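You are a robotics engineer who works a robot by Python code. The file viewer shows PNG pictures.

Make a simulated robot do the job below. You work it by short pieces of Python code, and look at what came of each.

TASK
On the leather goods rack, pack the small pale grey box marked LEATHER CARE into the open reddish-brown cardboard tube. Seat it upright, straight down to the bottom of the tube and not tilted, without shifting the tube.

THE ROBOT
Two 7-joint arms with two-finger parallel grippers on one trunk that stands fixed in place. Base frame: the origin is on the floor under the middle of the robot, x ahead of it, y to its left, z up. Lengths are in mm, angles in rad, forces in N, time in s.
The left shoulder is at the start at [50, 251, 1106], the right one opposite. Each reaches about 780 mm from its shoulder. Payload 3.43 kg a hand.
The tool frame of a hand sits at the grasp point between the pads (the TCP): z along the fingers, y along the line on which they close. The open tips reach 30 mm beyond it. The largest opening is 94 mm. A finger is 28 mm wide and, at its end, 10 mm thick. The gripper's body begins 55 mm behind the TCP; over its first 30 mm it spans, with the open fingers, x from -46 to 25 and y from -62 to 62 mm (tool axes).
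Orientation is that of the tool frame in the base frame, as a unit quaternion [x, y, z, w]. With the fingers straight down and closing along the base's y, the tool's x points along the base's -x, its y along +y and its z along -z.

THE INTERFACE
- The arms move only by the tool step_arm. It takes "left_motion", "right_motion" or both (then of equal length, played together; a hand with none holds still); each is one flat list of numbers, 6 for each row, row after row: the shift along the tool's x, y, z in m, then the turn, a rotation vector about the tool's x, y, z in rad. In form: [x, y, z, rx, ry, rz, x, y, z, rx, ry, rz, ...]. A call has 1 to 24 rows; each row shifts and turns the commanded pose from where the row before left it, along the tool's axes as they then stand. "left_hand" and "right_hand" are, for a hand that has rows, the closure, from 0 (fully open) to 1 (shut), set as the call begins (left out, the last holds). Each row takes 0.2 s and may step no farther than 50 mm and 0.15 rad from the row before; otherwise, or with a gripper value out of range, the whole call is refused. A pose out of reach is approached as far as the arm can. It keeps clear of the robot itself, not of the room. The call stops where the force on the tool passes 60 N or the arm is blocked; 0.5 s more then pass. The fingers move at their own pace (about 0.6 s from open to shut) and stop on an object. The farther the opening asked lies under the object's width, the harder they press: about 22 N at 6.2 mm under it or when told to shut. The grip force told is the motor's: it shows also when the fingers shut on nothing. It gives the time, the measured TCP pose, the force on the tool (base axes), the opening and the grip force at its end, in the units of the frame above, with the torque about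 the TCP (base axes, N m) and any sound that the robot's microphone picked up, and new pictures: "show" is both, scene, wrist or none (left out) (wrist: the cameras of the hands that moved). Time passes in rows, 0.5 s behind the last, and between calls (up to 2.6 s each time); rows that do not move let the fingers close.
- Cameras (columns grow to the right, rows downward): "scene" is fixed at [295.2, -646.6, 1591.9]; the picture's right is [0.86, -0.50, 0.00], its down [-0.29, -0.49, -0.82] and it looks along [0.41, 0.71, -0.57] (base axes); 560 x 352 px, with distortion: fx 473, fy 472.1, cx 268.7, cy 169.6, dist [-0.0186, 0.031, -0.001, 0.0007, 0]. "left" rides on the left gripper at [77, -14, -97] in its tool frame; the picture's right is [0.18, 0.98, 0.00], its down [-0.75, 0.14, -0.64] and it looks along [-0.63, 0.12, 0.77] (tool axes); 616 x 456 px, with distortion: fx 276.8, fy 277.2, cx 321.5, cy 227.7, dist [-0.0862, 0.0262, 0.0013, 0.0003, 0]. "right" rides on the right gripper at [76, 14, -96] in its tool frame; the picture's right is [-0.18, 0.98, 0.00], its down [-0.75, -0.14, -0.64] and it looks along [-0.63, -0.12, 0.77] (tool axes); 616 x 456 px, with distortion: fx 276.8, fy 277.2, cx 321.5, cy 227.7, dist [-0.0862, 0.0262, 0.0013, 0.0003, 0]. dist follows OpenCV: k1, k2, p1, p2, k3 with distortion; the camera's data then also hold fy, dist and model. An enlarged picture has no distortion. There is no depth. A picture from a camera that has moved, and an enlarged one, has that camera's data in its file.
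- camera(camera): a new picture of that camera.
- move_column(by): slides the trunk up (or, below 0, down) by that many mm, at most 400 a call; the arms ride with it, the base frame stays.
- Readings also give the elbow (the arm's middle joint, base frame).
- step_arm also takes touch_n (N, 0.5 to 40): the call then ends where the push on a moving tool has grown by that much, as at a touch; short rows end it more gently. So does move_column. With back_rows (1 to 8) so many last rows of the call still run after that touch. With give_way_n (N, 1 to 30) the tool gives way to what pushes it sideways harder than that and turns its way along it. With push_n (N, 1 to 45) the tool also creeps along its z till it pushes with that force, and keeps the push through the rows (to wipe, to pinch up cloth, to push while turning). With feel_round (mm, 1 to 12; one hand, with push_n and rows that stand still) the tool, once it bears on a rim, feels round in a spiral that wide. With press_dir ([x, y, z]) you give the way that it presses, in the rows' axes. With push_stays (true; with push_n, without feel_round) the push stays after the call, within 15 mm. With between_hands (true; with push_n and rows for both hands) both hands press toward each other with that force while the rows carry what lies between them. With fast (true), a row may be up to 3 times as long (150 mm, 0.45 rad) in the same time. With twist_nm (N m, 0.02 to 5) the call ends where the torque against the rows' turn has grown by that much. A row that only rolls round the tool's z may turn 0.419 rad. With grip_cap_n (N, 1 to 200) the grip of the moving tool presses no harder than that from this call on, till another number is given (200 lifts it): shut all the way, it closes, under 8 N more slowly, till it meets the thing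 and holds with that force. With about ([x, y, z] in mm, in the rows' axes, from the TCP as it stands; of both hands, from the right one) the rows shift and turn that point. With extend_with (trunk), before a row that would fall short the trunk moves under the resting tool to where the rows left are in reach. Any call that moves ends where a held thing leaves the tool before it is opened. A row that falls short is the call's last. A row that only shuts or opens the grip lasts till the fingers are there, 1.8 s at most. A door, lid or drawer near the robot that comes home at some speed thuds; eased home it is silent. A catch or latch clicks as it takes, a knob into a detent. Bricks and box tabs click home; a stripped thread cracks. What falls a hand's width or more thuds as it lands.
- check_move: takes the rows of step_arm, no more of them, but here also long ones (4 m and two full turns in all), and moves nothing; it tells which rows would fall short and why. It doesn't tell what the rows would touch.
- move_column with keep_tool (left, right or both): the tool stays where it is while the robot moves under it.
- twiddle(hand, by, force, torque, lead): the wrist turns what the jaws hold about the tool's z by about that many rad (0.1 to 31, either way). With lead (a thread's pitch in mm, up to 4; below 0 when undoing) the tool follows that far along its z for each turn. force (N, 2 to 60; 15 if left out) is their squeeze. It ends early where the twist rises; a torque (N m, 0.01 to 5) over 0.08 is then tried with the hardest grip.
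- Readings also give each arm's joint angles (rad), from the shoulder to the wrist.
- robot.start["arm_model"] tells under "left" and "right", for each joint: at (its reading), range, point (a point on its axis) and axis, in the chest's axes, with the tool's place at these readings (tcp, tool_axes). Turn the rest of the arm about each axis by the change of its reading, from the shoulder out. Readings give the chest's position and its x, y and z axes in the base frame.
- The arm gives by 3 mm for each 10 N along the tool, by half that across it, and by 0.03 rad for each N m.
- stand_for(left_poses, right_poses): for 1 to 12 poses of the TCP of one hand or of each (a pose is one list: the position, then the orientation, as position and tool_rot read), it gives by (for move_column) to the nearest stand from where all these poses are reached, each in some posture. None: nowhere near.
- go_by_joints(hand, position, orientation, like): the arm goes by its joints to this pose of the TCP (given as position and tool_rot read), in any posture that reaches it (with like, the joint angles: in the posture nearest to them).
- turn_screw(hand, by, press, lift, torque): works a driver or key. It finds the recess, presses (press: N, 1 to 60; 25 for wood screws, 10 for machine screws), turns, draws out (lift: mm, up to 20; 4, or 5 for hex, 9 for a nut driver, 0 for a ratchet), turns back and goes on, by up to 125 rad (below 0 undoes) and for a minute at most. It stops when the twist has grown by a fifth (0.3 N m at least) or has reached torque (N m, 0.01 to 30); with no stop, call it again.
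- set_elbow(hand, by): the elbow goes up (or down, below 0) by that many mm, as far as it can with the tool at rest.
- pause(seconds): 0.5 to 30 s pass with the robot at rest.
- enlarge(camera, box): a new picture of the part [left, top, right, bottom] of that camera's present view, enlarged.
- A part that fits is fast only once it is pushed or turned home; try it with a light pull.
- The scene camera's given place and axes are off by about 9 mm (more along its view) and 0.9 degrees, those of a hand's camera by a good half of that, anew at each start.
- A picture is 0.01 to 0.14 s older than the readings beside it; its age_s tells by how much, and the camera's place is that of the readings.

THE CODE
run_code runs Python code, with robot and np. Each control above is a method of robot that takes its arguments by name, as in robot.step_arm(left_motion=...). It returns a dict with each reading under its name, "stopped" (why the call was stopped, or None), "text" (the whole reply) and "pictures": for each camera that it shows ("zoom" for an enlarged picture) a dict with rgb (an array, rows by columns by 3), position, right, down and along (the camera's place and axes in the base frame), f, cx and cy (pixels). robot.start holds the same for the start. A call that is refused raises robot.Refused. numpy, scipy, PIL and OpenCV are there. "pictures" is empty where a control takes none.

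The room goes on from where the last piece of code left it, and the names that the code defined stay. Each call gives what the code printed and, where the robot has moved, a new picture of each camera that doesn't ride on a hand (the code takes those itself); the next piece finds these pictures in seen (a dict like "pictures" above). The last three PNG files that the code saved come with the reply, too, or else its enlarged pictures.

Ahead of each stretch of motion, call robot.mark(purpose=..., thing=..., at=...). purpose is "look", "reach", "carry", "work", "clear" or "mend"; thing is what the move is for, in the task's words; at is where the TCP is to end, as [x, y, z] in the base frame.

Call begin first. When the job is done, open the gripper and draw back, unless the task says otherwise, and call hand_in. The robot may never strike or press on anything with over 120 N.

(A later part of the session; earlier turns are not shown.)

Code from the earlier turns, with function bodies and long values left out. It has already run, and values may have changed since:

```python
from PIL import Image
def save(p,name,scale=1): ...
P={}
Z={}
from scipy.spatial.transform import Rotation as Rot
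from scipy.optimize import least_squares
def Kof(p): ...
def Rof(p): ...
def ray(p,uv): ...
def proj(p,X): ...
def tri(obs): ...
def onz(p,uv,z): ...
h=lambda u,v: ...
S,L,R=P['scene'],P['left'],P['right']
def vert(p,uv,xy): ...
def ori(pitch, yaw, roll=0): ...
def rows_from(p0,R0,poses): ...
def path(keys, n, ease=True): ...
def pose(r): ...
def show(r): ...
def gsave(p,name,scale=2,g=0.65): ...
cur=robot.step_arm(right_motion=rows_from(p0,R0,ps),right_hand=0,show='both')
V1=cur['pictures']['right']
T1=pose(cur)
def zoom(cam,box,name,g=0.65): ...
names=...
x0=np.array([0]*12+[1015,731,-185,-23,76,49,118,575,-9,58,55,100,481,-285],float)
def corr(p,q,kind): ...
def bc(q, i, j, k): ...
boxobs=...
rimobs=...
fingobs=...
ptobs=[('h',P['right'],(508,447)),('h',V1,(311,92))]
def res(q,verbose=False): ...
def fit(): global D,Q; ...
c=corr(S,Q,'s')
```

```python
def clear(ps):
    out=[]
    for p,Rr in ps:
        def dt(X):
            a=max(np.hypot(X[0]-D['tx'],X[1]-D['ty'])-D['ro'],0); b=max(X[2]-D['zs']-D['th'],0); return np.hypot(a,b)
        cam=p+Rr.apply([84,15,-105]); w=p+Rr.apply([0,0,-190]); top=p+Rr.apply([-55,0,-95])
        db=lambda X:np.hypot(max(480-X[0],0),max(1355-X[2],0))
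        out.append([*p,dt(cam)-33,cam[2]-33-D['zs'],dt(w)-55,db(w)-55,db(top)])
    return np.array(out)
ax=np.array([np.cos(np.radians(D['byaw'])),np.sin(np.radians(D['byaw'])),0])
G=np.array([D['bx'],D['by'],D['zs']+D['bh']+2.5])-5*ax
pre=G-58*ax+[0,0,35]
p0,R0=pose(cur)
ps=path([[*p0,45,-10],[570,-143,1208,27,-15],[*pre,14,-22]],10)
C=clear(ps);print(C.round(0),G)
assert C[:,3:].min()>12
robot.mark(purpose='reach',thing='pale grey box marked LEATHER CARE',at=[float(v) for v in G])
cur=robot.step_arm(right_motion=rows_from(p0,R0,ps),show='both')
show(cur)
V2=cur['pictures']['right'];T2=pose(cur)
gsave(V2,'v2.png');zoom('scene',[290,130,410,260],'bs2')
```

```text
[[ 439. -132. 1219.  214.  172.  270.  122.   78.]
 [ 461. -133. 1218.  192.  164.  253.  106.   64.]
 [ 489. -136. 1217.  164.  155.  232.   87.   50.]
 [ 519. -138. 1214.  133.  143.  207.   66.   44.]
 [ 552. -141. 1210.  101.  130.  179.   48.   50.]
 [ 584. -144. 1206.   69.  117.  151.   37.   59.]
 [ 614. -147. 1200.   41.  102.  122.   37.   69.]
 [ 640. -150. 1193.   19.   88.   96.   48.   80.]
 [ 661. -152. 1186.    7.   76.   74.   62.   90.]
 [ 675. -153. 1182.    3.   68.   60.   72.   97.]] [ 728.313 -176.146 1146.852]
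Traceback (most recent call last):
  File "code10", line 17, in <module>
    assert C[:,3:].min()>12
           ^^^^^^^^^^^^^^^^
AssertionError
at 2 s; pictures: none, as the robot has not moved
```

```python
pre=G-40*ax+[0,0,40]
ps=path([[*p0,45,-10],[585,-145,1214,29,-16],[*pre,17,-22]],10)
C=clear(ps);print(C.round(0),G)
print(clear(path([[*pre,17,-22],[*G,10,-23]],5)).round(0))
assert C[:,3:].min()>12
robot.mark(purpose='reach',thing='pale grey box marked LEATHER CARE',at=[float(v) for v in G])
cur=robot.step_arm(right_motion=rows_from(p0,R0,ps),show='both')
show(cur)
V2=cur['pictures']['right'];T2=pose(cur)
gsave(V2,'v2.png');zoom('scene',[290,130,410,260],'bs2')
```

```text
[[ 440. -132. 1219.  213.  172.  269.  120.   77.]
 [ 464. -133. 1219.  190.  167.  252.  102.   60.]
 [ 493. -136. 1218.  162.  159.  231.   78.   43.]
 [ 527. -139. 1217.  131.  150.  206.   54.   38.]
 [ 561. -142. 1215.   99.  140.  181.   30.   43.]
 [ 595. -146. 1213.   70.  130.  155.   15.   49.]
 [ 627. -150. 1207.   44.  116.  129.   16.   58.]
 [ 655. -155. 1199.   24.  101.  105.   32.   70.]
 [ 677. -158. 1192.   13.   88.   85.   47.   81.]
 [ 692. -160. 1187.   10.   79.   72.   58.   88.]] [ 728.313 -176.146 1146.852]
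[[ 697. -163. 1181.   11.   71.   63.   66.   95.]
 [ 705. -166. 1172.   16.   59.   50.   81.  106.]
 [ 715. -170. 1162.   23.   44.   36.   97.  119.]
 [ 723. -174. 1153.   30.   32.   24.  111.  130.]
 [ 728. -176. 1147.   35.   24.   17.  120.  137.]]
Traceback (most recent call last):
  File "code11", line 6, in <module>
    assert C[:,3:].min()>12
           ^^^^^^^^^^^^^^^^
AssertionError
at 2 s; pictures: none, as the robot has not moved
```

```python
pre=G-32*ax+[0,0,42]
ps=path([[*p0,45,-10],[585,-146,1211,27,-16],[*pre,18,-22]],10)
C=clear(ps);print(C.round(0),G)
assert C[:,3:].min()>12
robot.mark(purpose='reach',thing='pale grey box marked LEATHER CARE',at=[float(v) for v in G])
cur=robot.step_arm(right_motion=rows_from(p0,R0,ps),show='both')
show(cur)
V2=cur['pictures']['right'];T2=pose(cur)
gsave(V2,'v2.png');zoom('scene',[290,130,410,260],'bs2')
```

```text
[[ 440. -132. 1219.  212.  171.  269.  122.   78.]
 [ 463. -133. 1219.  189.  164.  251.  105.   63.]
 [ 493. -136. 1217.  160.  154.  229.   83.   47.]
 [ 526. -139. 1216.  127.  144.  203.   60.   42.]
 [ 562. -143. 1213.   94.  133.  175.   38.   48.]
 [ 597. -148. 1210.   64.  122.  148.   23.   54.]
 [ 630. -152. 1205.   40.  110.  123.   23.   63.]
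 [ 660. -157. 1198.   23.   99.  102.   34.   72.]
 [ 683. -161. 1193.   16.   89.   86.   45.   79.]
 [ 699. -164. 1189.   15.   83.   76.   52.   84.]] [ 728.313 -176.146 1146.852]
stopped None
clock 4.7
right_position [699.7, -162.6, 1188.3]
right_tool_rot [0.156, 0.794, -0.109, 0.577]
right_ft_force [-0.1, 1.1, -1.1]
right_ft_torque [0.01, 0.0, 0.0]
right_grip_width 94.1
right_grasp_force 0.1
right_joint angles [2.096, 0.161, -2.047, 1.059, -2.183, 1.147, -1.662]
right_elbow [314.6, -282.0, 1247.4]
chest position [-0.1, 1.2, 1107.7]
bs2 (350, 560, 3) 1269.1
at 5 s; pictures: scene, v2.png, bs2.png
```

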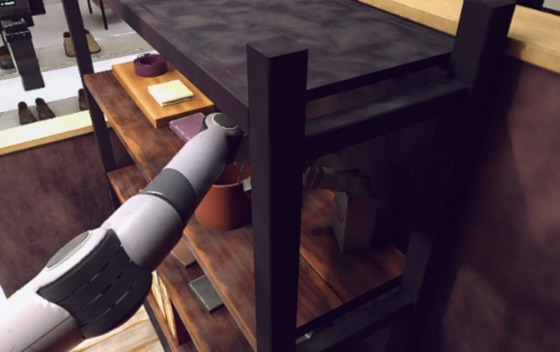

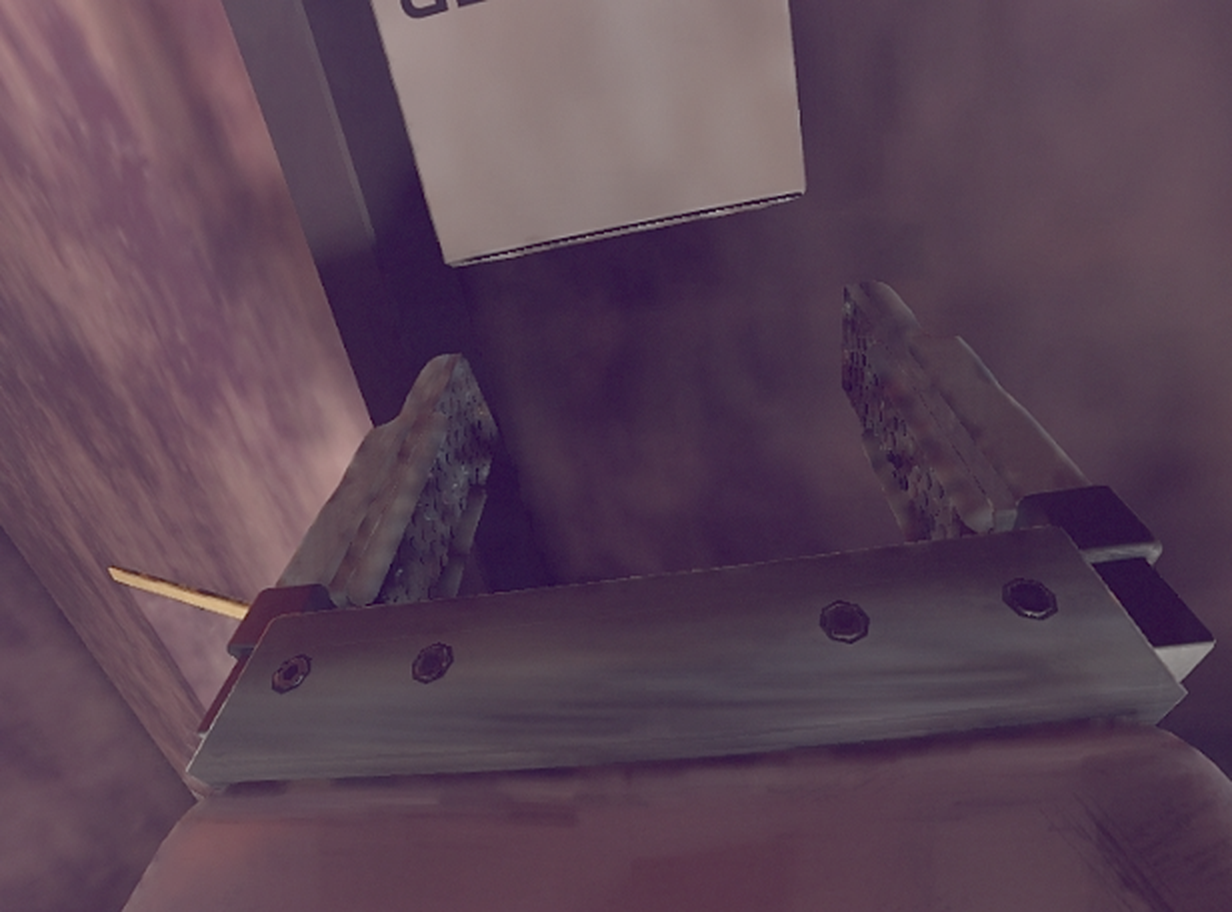

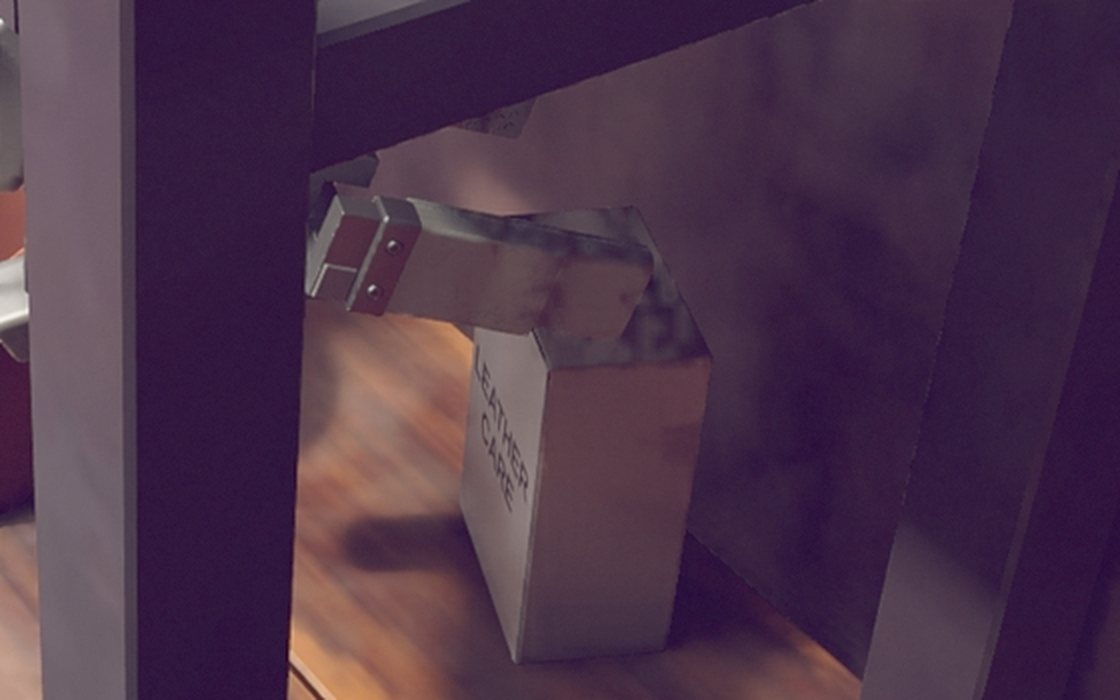

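```python
c=corr(V2,Q,'h');print(proj(c,[bc(Q,-1,-1,1),bc(Q,-1,1,1)])*2+.5)
c=corr(Z['bs2'],Q,'s');print(proj(c,T2[0]+T2[1].apply([(-14,-57,30),(14,-57,30),(14,47,30)]))*2+.5)
boxobs.append(('h',V2,{(-1,-1,1):(447,267),(-1,1,1):(806,194)}))
fingobs.append(('s',Z['bs2'],T2,{(-14,-57,30):(657,263),(14,-57,30):(621,339),(14,47,30):(520,138)}))
fit()
```

```text
[[443.457 268.093]
 [800.498 195.979]]
[[657.893 263.962]
 [617.031 342.949]
 [518.142 141.794]]
box [-0.1  0.1 -0.2 -0.3  0.3 -1.1  0.2 -0.2  0.6 -1.  -0.4  0.6 -0.2  0.7]
box [-0.3  0.1 -0.2 -0.2 -0.2 -0.2  0.   0.1  0.5 -0.4  0.3 -0.3]
box [-0.5 -0.3 -0.6 -0. ]
rimri [-0.3 -0.   0.1  0.2 -0.   0.1 -0.2  0.1 -0.1 -0.2  0.6]
rimri [ 0.1  0.2  0.5  0.6  0.4  0.1 -0.2 -0.3 -0.3 -0.6 -0.1 -0.  -0.4 -0.3
 -0.1]
rimro [ 0.2 -0.3  0.7  0.5  0.1]
rimro [-0.4 -0.2]
rimbot [-0.1 -0.4  0.   0.1 -0.2]
rimbot [ 0.6 -0.1 -0.3]
rimbot [-0.4  0.4  0.6]
fing [ 1.1  0.   0.1 -0.   0.7 -0.2 -0.7 -0.3]
fing [-0.4  0.  -0.8 -0.5  0.8 -0.3  1.4  1.3]
fing [ 0.7 -0.1 -0.7  0.8 -0.2  0.8]
pt [0.  1.5]
pt [-0.4 -1.3]
{'sx': (2.7, 2.4), 'sy': (-8.8, 2.1), 'sz': (-4.0, 1.6), 'sa': (0.3, 0.2), 'sb': (-0.4, 0.2), 'sc': (0.1, 0.1), 'hx': (-3.2, 0.6), 'hy': (1.2, 0.6), 'hz': (2.5, 0.8), 'ha': (0.1, 0.1), 'hb': (-0.1, 0.1), 'hc': (0.0, 0.1), 'zs': (1024.6, 0.8), 'bx': (732.8, 0.7), 'by': (-177.5, 0.6), 'byaw': (-23.1, 0.4), 'bw': (79.3, 0.5), 'bd': (48.9, 0.5), 'bh': (119.2, 0.5), 'tx': (576.8, 0.8), 'ty': (2.1, 0.9), 'ro': (60.1, 0.5), 'ri': (56.6, 0.3), 'th': (100.0, 0.5), 'cx': (480.6, 1.1), 'cy': (-288.5, 1.3)}
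at 5 s; pictures: none, as the robot has not moved
```

```python
ax=np.array([np.cos(np.radians(D['byaw'])),np.sin(np.radians(D['byaw'])),0])
G=np.array([D['bx'],D['by'],D['zs']+D['bh']+2.0])-5*ax
p0,R0=pose(cur)
ps=path([[*p0,18,-22],[*G,10,D['byaw']]],6)
robot.mark(purpose='reach',thing='pale grey box marked LEATHER CARE',at=[float(v) for v in G])
cur=robot.step_arm(right_motion=rows_from(p0,R0,ps),show='both')
show(cur);print(G)
V3=cur['pictures']['right'];T3=pose(cur)
print(np.degrees((T3[1]*ori(10,D['byaw']).inv()).as_rotvec()))
c=corr(V3,Q,'h');print(proj(c,[bc(Q,-1,-1,1),bc(Q,-1,1,1)])*2+.5)
gsave(V3,'v3.png');zoom('scene',[290,130,410,260],'bs3')
```

```text
stopped None
clock 6.3
right_position [728.8, -174.2, 1146.0]
right_tool_rot [0.151, 0.749, -0.13, 0.632]
right_ft_force [-0.2, 0.1, 0.1]
right_ft_torque [-0.03, 0.03, 0.01]
right_grip_width 94.1
right_grasp_force 0.1
right_joint angles [1.988, 0.131, -2.152, 1.012, -2.409, 1.082, -1.464]
right_elbow [325.9, -273.3, 1217.9]
chest position [-0.1, 1.4, 1107.7]
[ 728.207 -175.561 1145.805]
[-0.345 -0.244  0.131]
[[462.965 502.204]
 [873.868 446.203]]
bs3 (350, 560, 3) 1269.1
at 6 s; pictures: scene, v3.png, bs3.png
```

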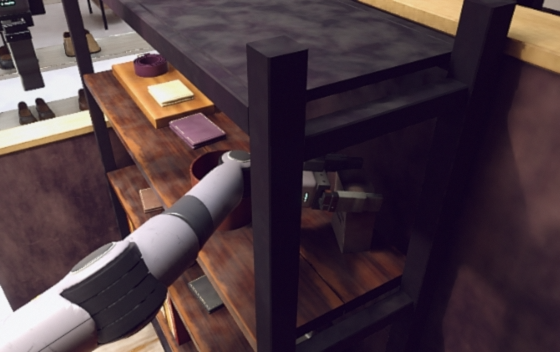

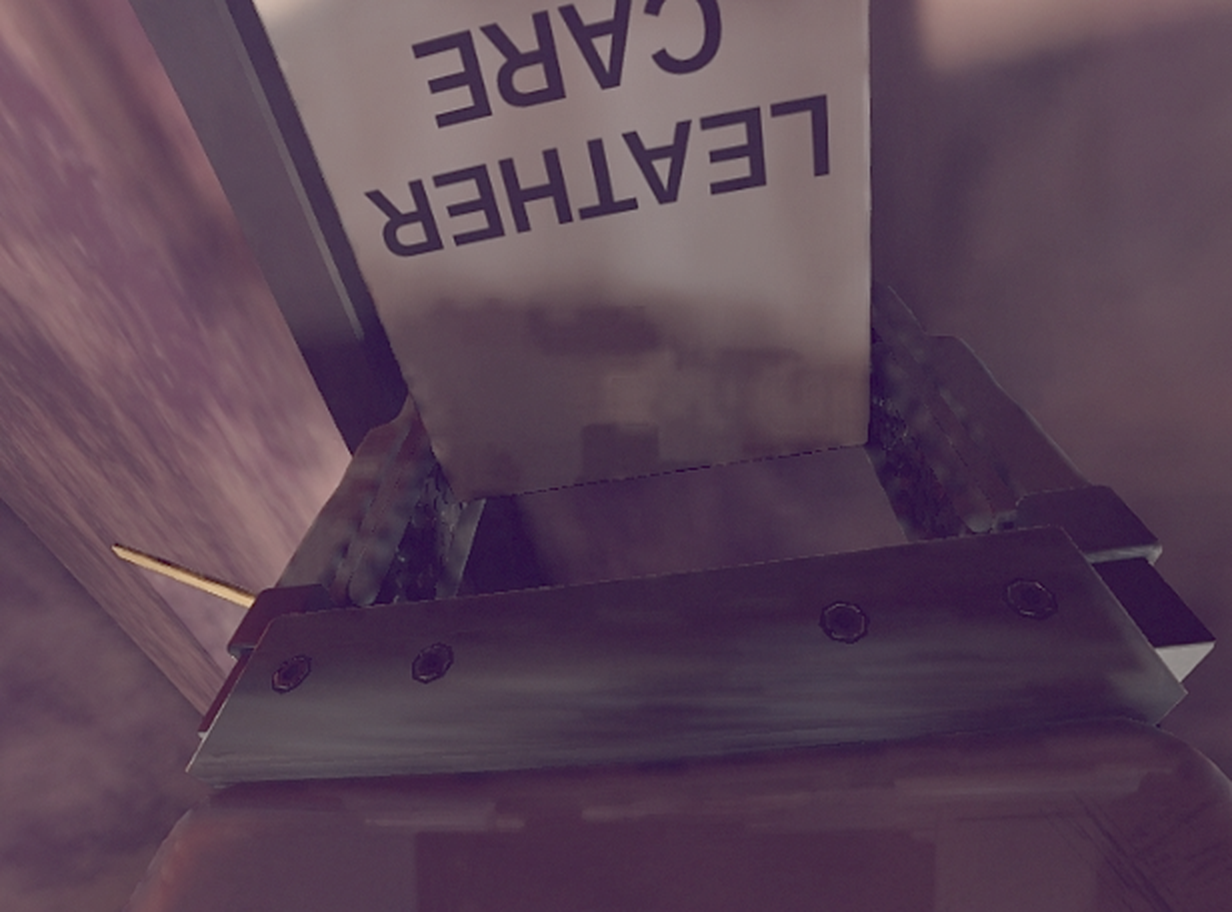

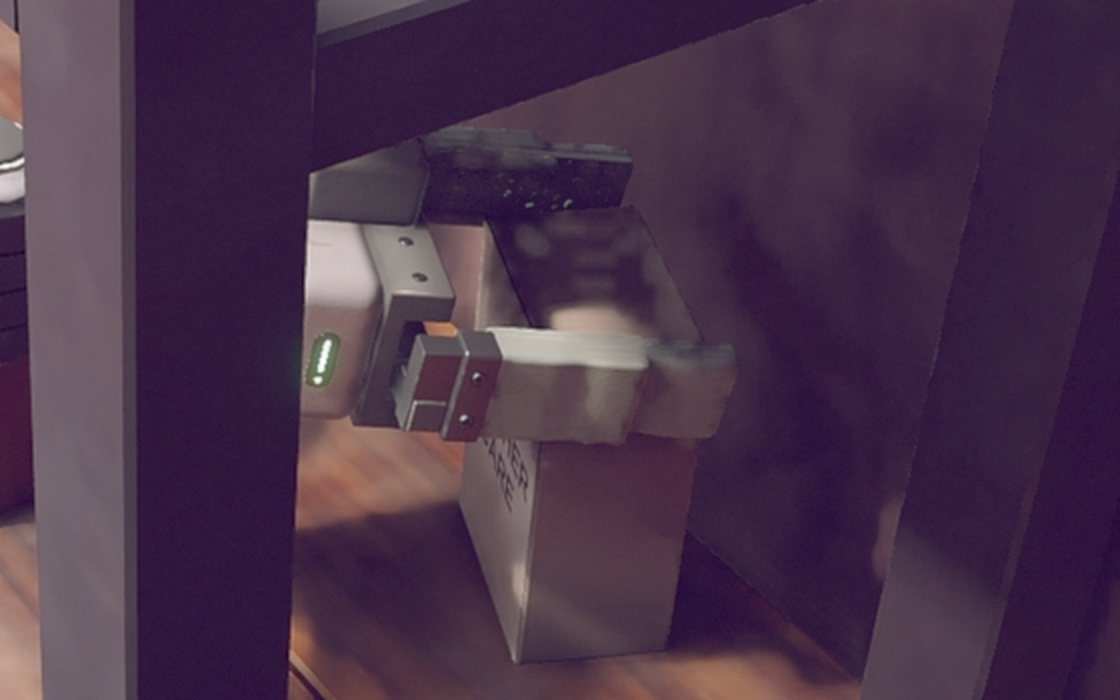

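```python
cur=robot.step_arm(right_motion=[0.]*6,right_hand=1,show='both')
show(cur)
V4=cur['pictures']['right'];T4=pose(cur)
gsave(V4,'v4.png');zoom('scene',[290,130,410,260],'bs4')
```

```text
stopped None
clock 7.5
right_position [728.7, -176.0, 1146.8]
right_tool_rot [0.152, 0.75, -0.129, 0.631]
right_ft_force [-0.8, 0.0, 0.3]
right_ft_torque [0.03, -0.01, -0.03]
right_grip_width 82.4
right_grasp_force 21.7
right_joint angles [1.988, 0.131, -2.149, 1.009, -2.405, 1.08, -1.468]
right_elbow [326.4, -276.6, 1217.7]
chest position [-0.1, 1.3, 1107.7]
bs4 (350, 560, 3) 1269.1
at 8 s; pictures: scene, v4.png, bs4.png
```

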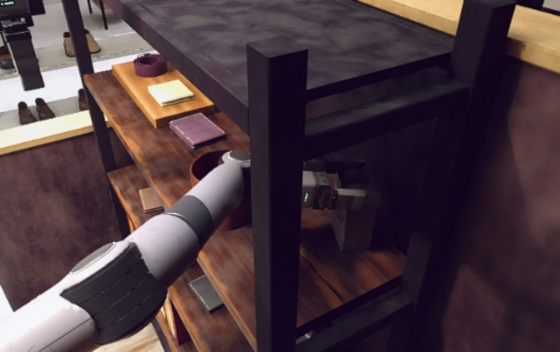

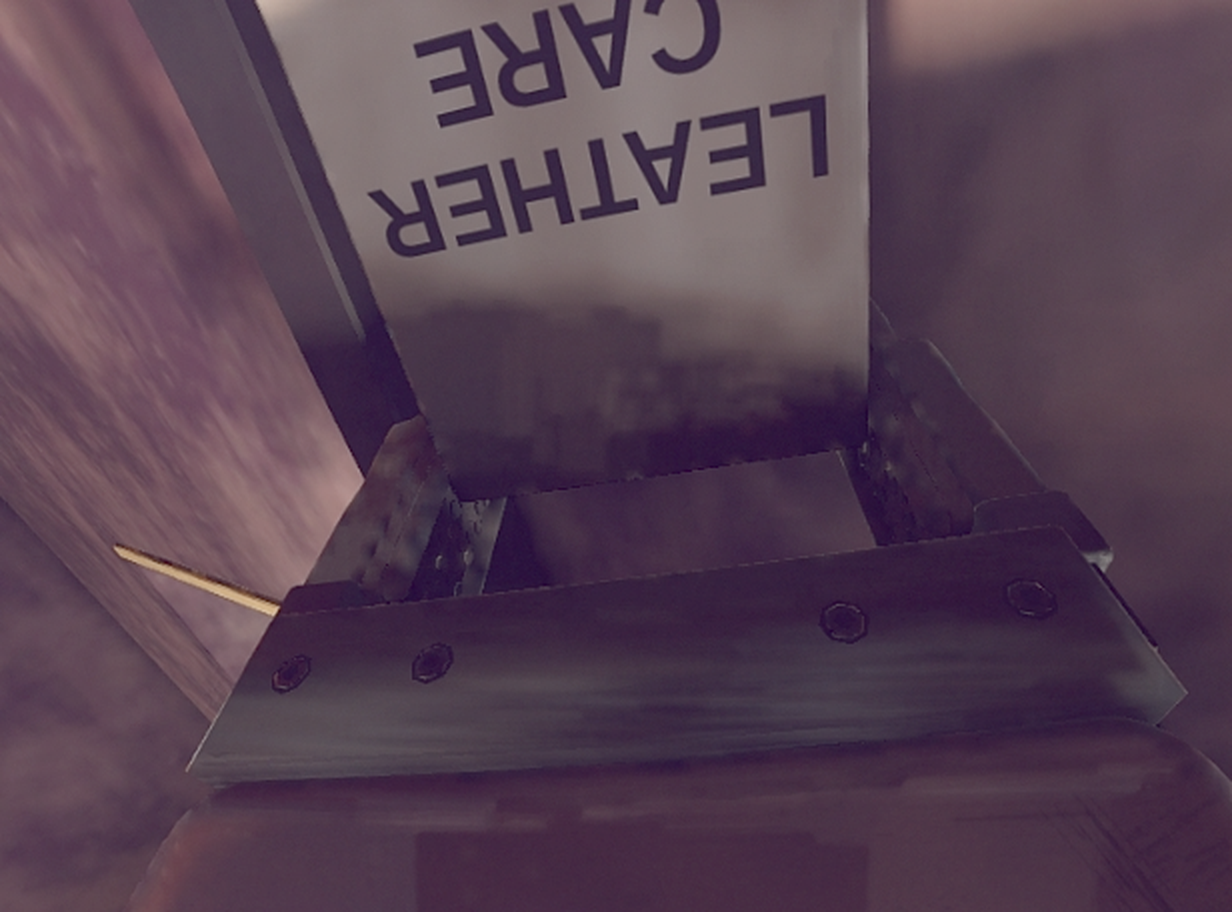

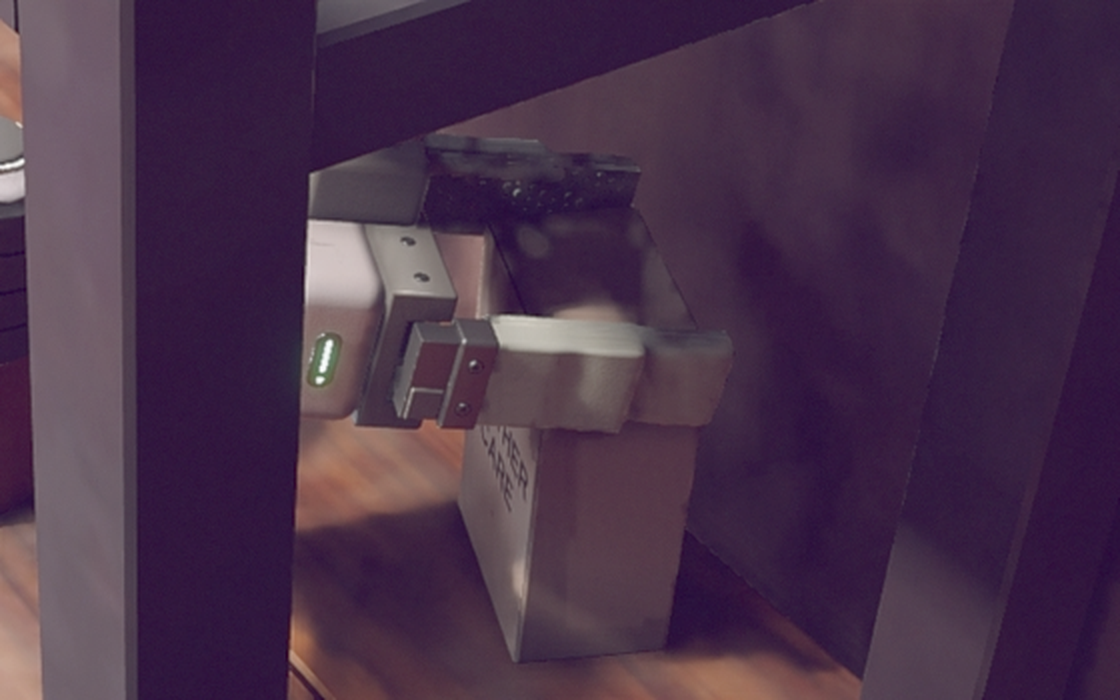

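```python
Boff=T4[1].inv().apply(np.array([D['bx'],D['by'],D['zs']])-T4[0]); print(Boff)
robot.mark(purpose='carry',thing='pale grey box marked LEATHER CARE',at=[572,2,1150])
p0,R0=pose(cur)
ps=[(p0+[0,0,4],R0),(p0+[-1,0,10],R0),(p0+[-3,1,18],R0)]
cur=robot.step_arm(right_motion=rows_from(p0,R0,ps),show='both')
show(cur)
V5=cur['pictures']['right'];T5=pose(cur)
gsave(V5,'v5.png');zoom('scene',[290,130,410,260],'bs5')
```

```text
[119.637   0.406  25.17 ]
stopped None
clock 8.6
right_position [724.5, -174.9, 1164.4]
right_tool_rot [0.153, 0.75, -0.13, 0.63]
right_ft_force [-0.6, 1.0, -1.3]
right_ft_torque [-0.01, 0.0, -0.02]
right_grip_width 82.4
right_grasp_force 21.2
right_joint angles [2.018, 0.133, -2.135, 1.007, -2.375, 1.086, -1.506]
right_elbow [322.7, -277.4, 1225.6]
chest position [0.1, 1.3, 1107.6]
bs5 (350, 560, 3) 1269.1
at 9 s; pictures: scene, v5.png, bs5.png
```

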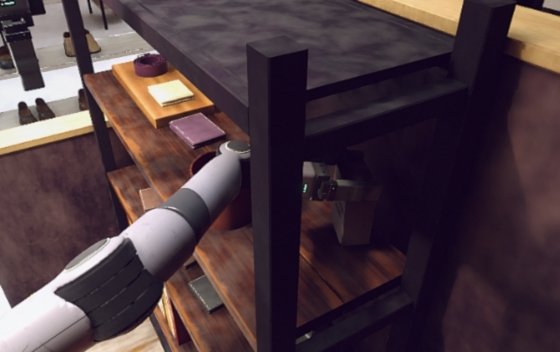

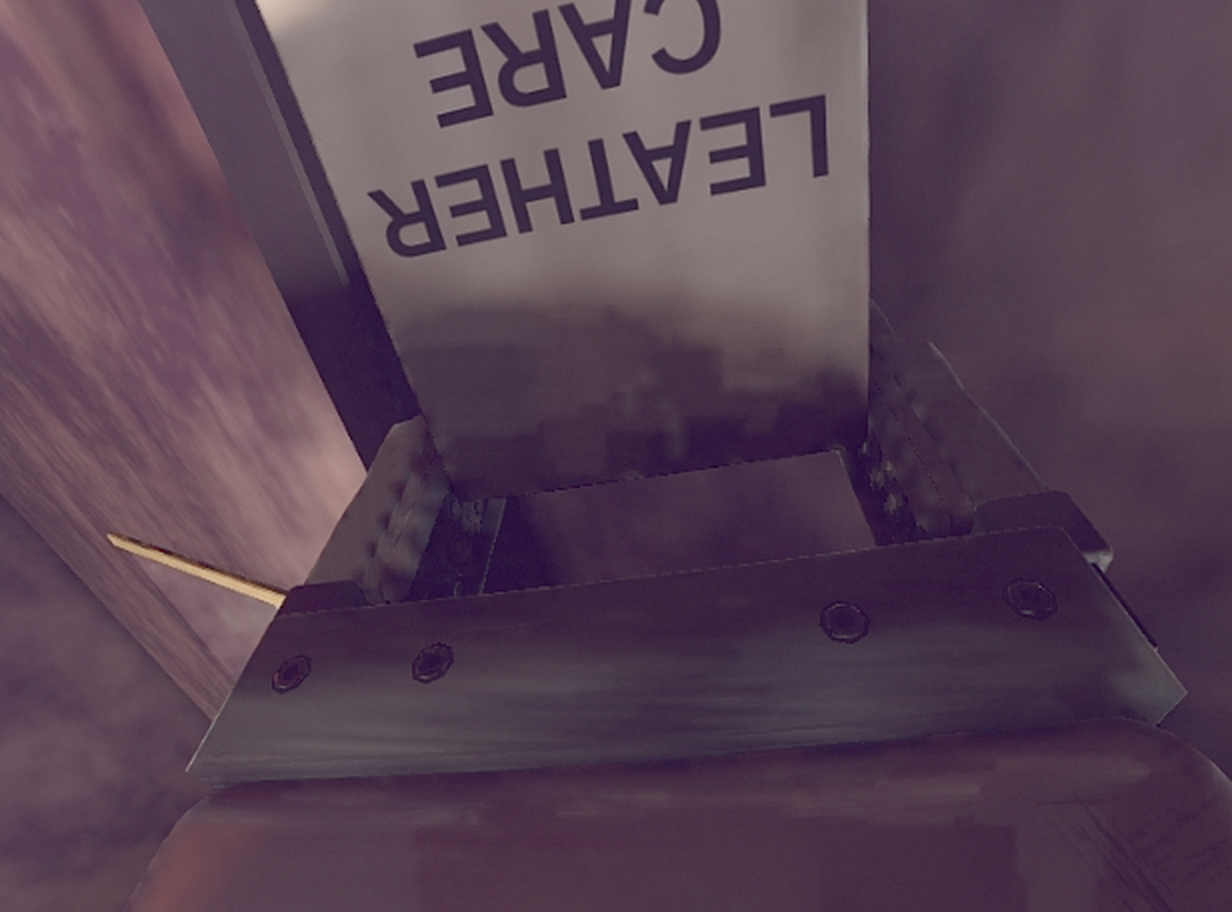

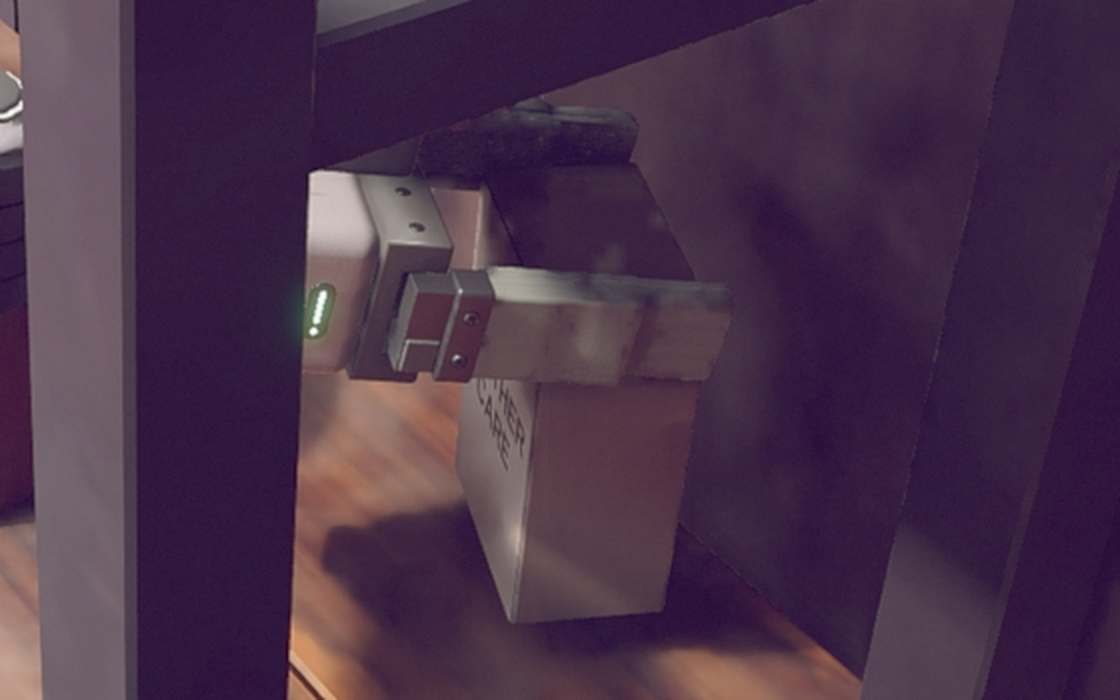

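```python
Rg=T4[1]; Rrel=ori(10,D['byaw']).inv()*Rg   # hand's true attitude at the grasp
YAW=8
Rt=ori(10,YAW)*Rrel
def tcp_for(zb,Rr=None):
    Rr=Rt if Rr is None else Rr
    return np.array([D['tx'],D['ty'],zb])-Rr.apply(Boff)
rim=D['zs']+D['th']
H=tcp_for(rim+16);print(H,np.degrees(Rrel.as_rotvec()))
p0,R0=pose(cur)
ps=path([[*p0,10,-23.1],[655,-153,1212,10,-15],[600,-115,1259,10,-4],[577,-55,1266,10,4],[*H,10,YAW]],15)
ps=[(p,Rr*Rrel) for p,Rr in ps]
C=clear(ps)
bcl=[]
for p,Rr in ps:
    X=p+Rr.apply(Boff);bcl.append(np.hypot(max(np.hypot(X[0]-D['tx'],X[1]-D['ty'])-60-49,0),max(X[2]-rim,0)))
print(np.c_[C,bcl].round(0))
rows=rows_from(p0,R0,ps);ck=robot.check_move(right_motion=rows)['text'];print(ck)
if C[:,3:].min()>10 and min(bcl)>12 and 'every row' in ck:
    cur=robot.step_arm(right_motion=rows,show='both')
    show(cur)
    V6=cur['pictures']['right'];T6=pose(cur)
    gsave(V6,'v6.png');zoom('scene',[150,60,300,240],'ts6')
```

```text
[ 572.507    1.239 1262.775] [-0.101 -0.17  -0.115]
[[ 716. -173. 1170.   29.   47.   37.   98.  115.  118.]
 [ 704. -170. 1178.   25.   55.   47.   90.  107.  109.]
 [ 689. -166. 1187.   22.   65.   59.   80.   97.   97.]
 [ 673. -161. 1198.   21.   76.   75.   69.   86.   83.]
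 [ 657. -154. 1211.   26.   88.   92.   57.   74.   69.]
 [ 639. -145. 1226.   36.  103.  113.   45.   59.   53.]
 [ 621. -135. 1243.   51.  120.  136.   36.   42.   37.]
 [ 606. -122. 1256.   64.  133.  154.   35.   29.   22.]
 [ 594. -106. 1261.   69.  139.  163.   40.   23.   14.]
 [ 584.  -84. 1264.   71.  142.  167.   46.   20.   18.]
 [ 578.  -61. 1266.   71.  143.  168.   50.   19.   19.]
 [ 575.  -42. 1266.   68.  143.  167.   52.   19.   19.]
 [ 574.  -24. 1265.   66.  143.  164.   54.   19.   18.]
 [ 573.   -9. 1264.   65.  141.  162.   55.   21.   17.]
 [ 573.    1. 1263.   64.  140.  160.   55.   22.   16.]]
every row is in reach
stopped stopped in row 6 (right hand): the held thing left the tool; the commanded pose is now the measured one
clock 10.3
right_position [643.4, -147.0, 1223.5]
right_tool_rot [0.085, 0.759, -0.072, 0.641]
right_ft_force [-0.2, 0.1, -0.8]
right_ft_torque [0.01, -0.04, 0.01]
right_grip_width 0.0
right_grasp_force 17.4
right_joint angles [2.269, 0.314, -2.087, 1.478, -2.337, 1.141, -1.485]
right_elbow [277.9, -329.4, 1285.9]
chest position [0.5, 0.0, 1106.6]
ts6 (350, 560, 3) 916.2
at 10 s; pictures: scene, v6.png, ts6.png
```

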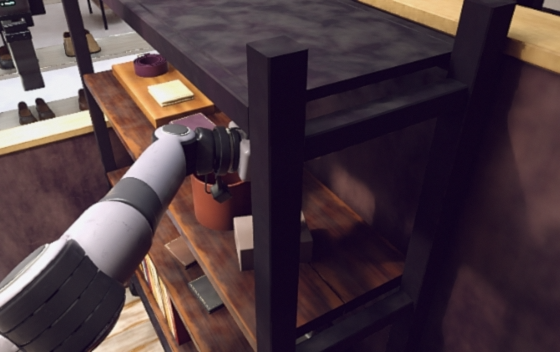

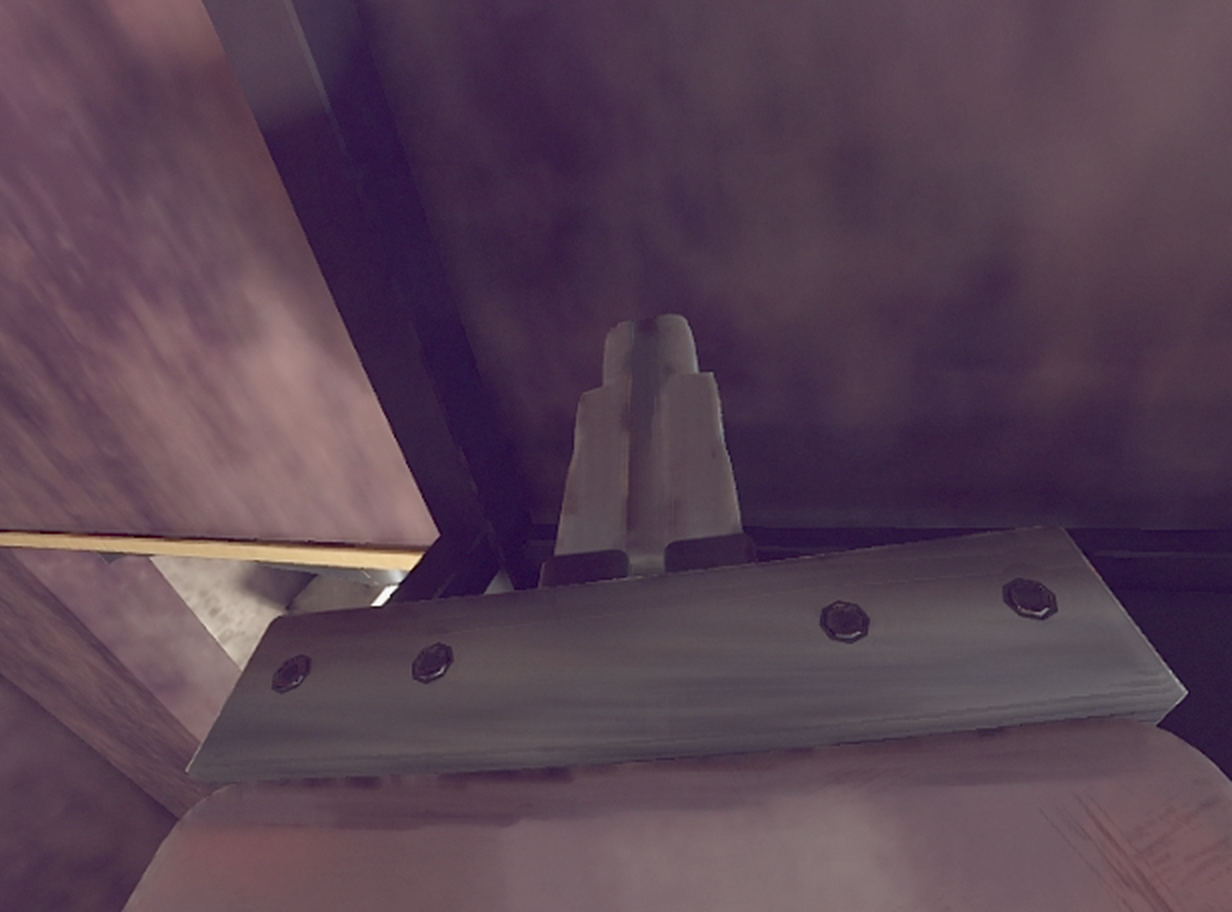

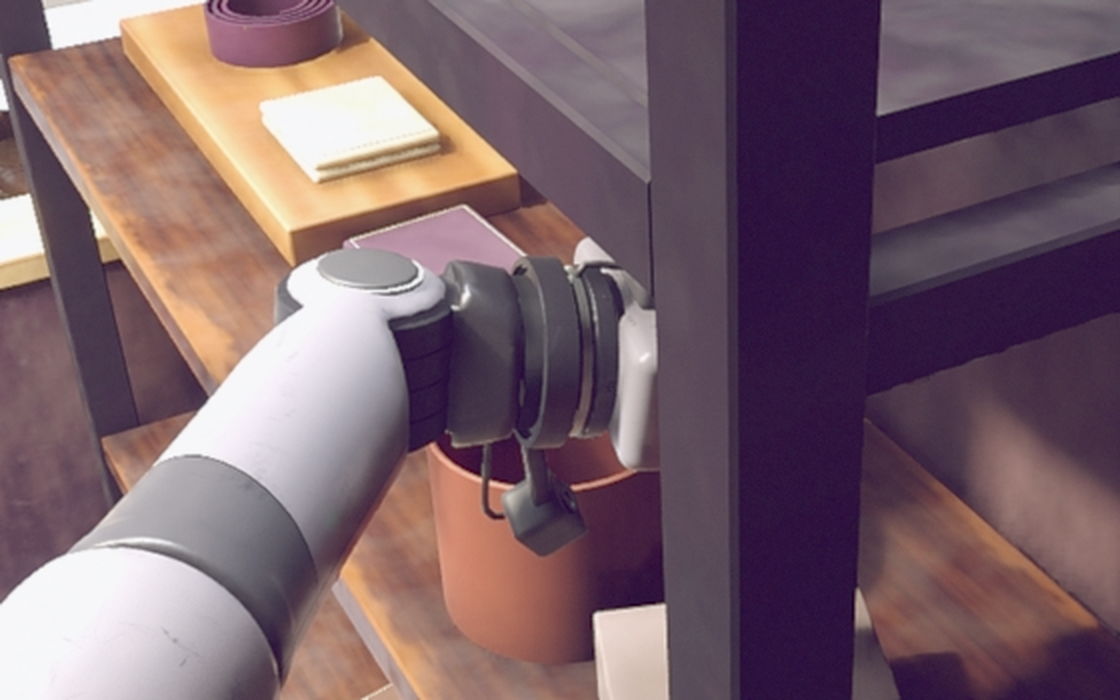

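```python
print(cur['text'])
zoom('scene',[215,195,335,290],'ly');zoom('scene',[185,145,260,235],'ts7')
a=Z['ts']['rgb'].astype(float);b=Z['ts7']['rgb'].astype(float)
Image.fromarray(np.clip(abs(a-b)*4,0,255).astype(np.uint8)).resize((1120,700)).save('diff.png')
```

```text
clock: 10.3
left_position: [319.1, 119.9, 1342.9]
left_tool_rot: [0.0, 1.0, -0.001, 0.001]
left_ft_force: [-0.5, -0.3, -0.7]
left_ft_torque: [0.0, 0.0, 0.02]
left_grip_width: 93.6
left_grasp_force: 0.0
left_joint angles: [2.925, 0.159, -2.271, 1.094, -0.295, 2.007, -2.419]
left_elbow: [124.9, 284.0, 1393.8]
right_position: [643.4, -147.0, 1223.5]
right_tool_rot: [0.085, 0.759, -0.072, 0.641]
right_ft_force: [-0.2, 0.1, -0.8]
right_ft_torque: [0.01, -0.04, 0.01]
right_grip_width: 0.0
right_grasp_force: 17.4
right_joint angles: [2.269, 0.314, -2.087, 1.478, -2.337, 1.141, -1.485]
right_elbow: [277.9, -329.4, 1285.9]
right joints allow a turn about the tool's z of: [4.887, -1.745]
trunk travel left (down, up): [-322.0, 109.0]
chest position: [0.5, 0.0, 1106.6]
chest axes: [[1.0, 0.0, 0.0001], [0.0, 1.0, 0.0002], [-0.0001, -0.0002, 1.0]]
stopped in row 6 (right hand): the held thing left the tool; the commanded pose is now the measured one
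ly (350, 560, 3) 1734.3
ts7 (350, 560, 3) 1834.1
at 10 s; pictures: ly.png, ts7.png, diff.png
```

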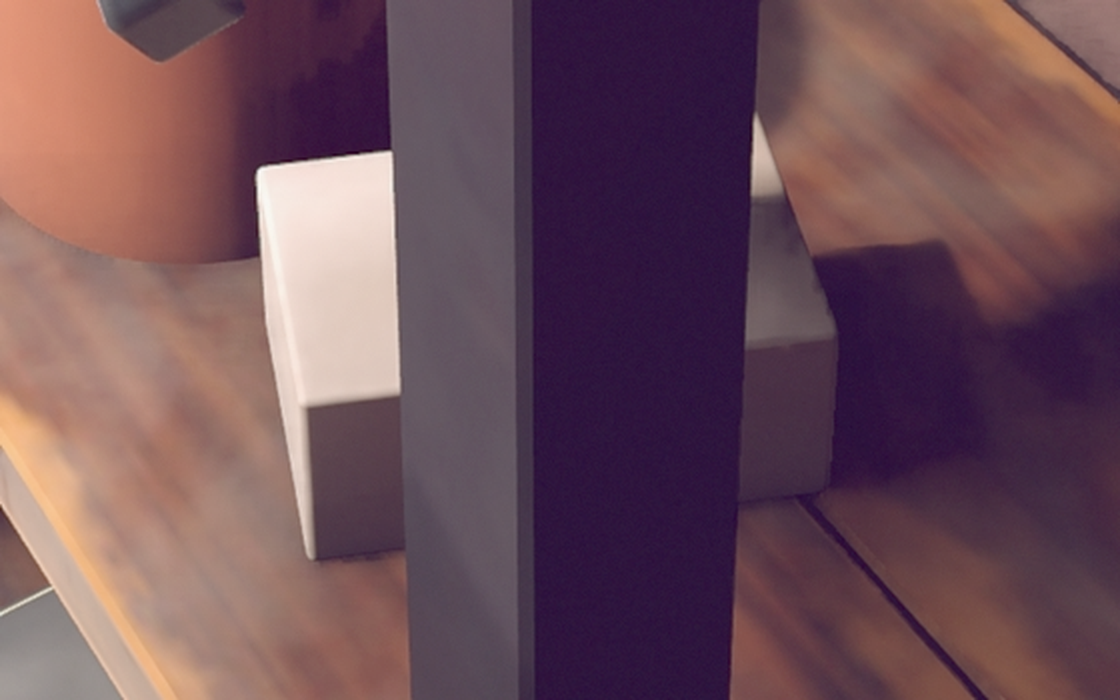

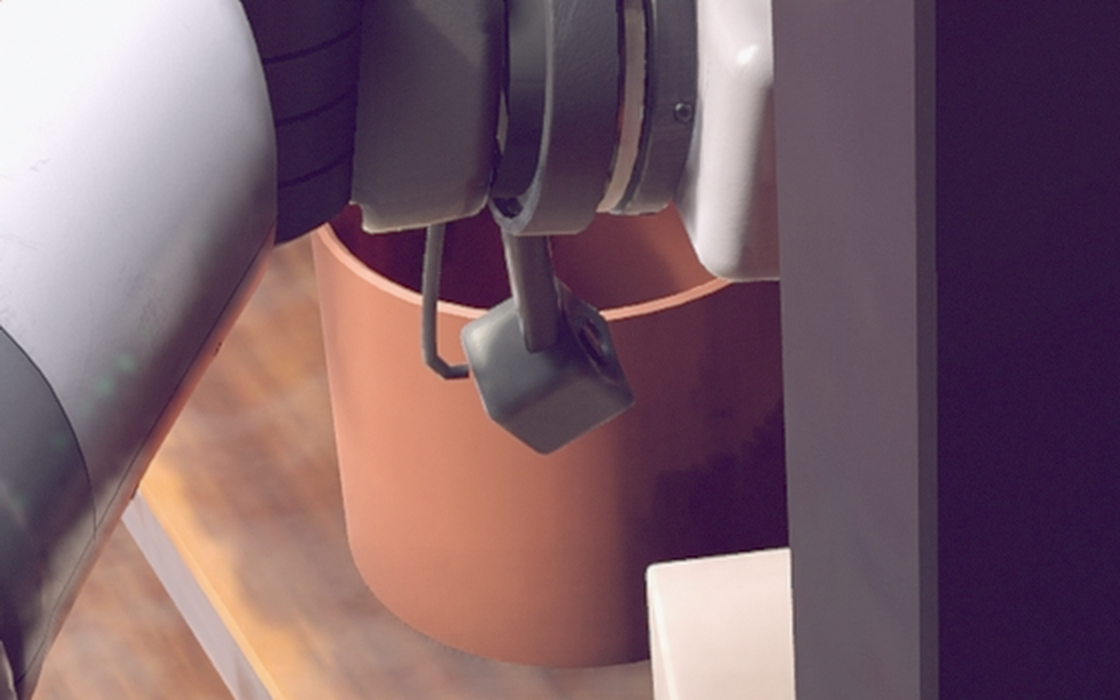

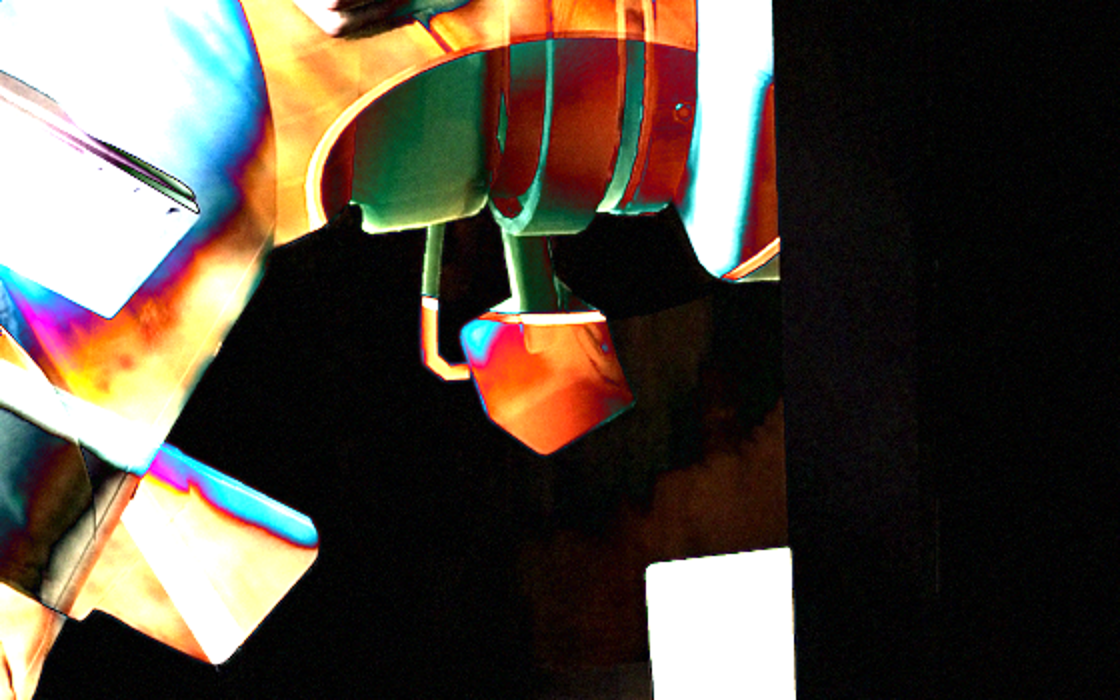

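```python
def lc(q,i,j,k): return np.array([q[0],q[1],D['zs']])+Rot.from_euler('z',q[2],degrees=True).apply([i*D['bh']/2,j*D['bw']/2,k*D['bd']])
lobs=[('s',Z['ly'],{(-1,1,1):(256,168),(-1,-1,1):(302,406),(-1,-1,0):(309,562),(1,-1,1):(840,338),(1,-1,0):(830,492)})]
def lres(q):
    r=[]
    for k,p,o in lobs:
        c=corr(p,Q,k)
        for i,uv in o.items():
            X=lc(q,*i);r+=list((proj(c,X)[0]-h(*uv))/c['f']*((X-c['position'])@c['along']))
    return np.array(r)
s=least_squares(lres,[600,-140,-20]);LQ=s.x;print(LQ,s.fun)
print(np.array([lc(LQ,i,j,0) for i in(-1,1) for j in(-1,1)]))
Lp=robot.camera(camera='left')['pictures']['left'];gsave(Lp,'l7.png');print(proj(Lp,[lc(LQ,i,j,1) for i in(-1,1) for j in(-1,1)]))
zoom('scene',[225,240,275,280],'ly2');zoom('scene',[285,225,335,270],'ly3')
```

```text
[ 596.954 -136.526  -19.926] [ 0.451  0.07  -0.25  -0.235  0.165  0.504 -0.154 -0.646 -0.212  0.333]
[[ 527.417 -153.493 1024.622]
 [ 554.442  -78.942 1024.622]
 [ 639.465 -194.11  1024.622]
 [ 666.49  -119.559 1024.622]]
[[131.909 192.557]
 [180.059 212.298]
 [124.905 239.446]
 [167.215 254.971]]
ly2 (350, 560, 3) 4110.5
ly3 (350, 560, 3) 3661.4
at 10 s; pictures: l7.png, ly2.png, ly3.png
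```

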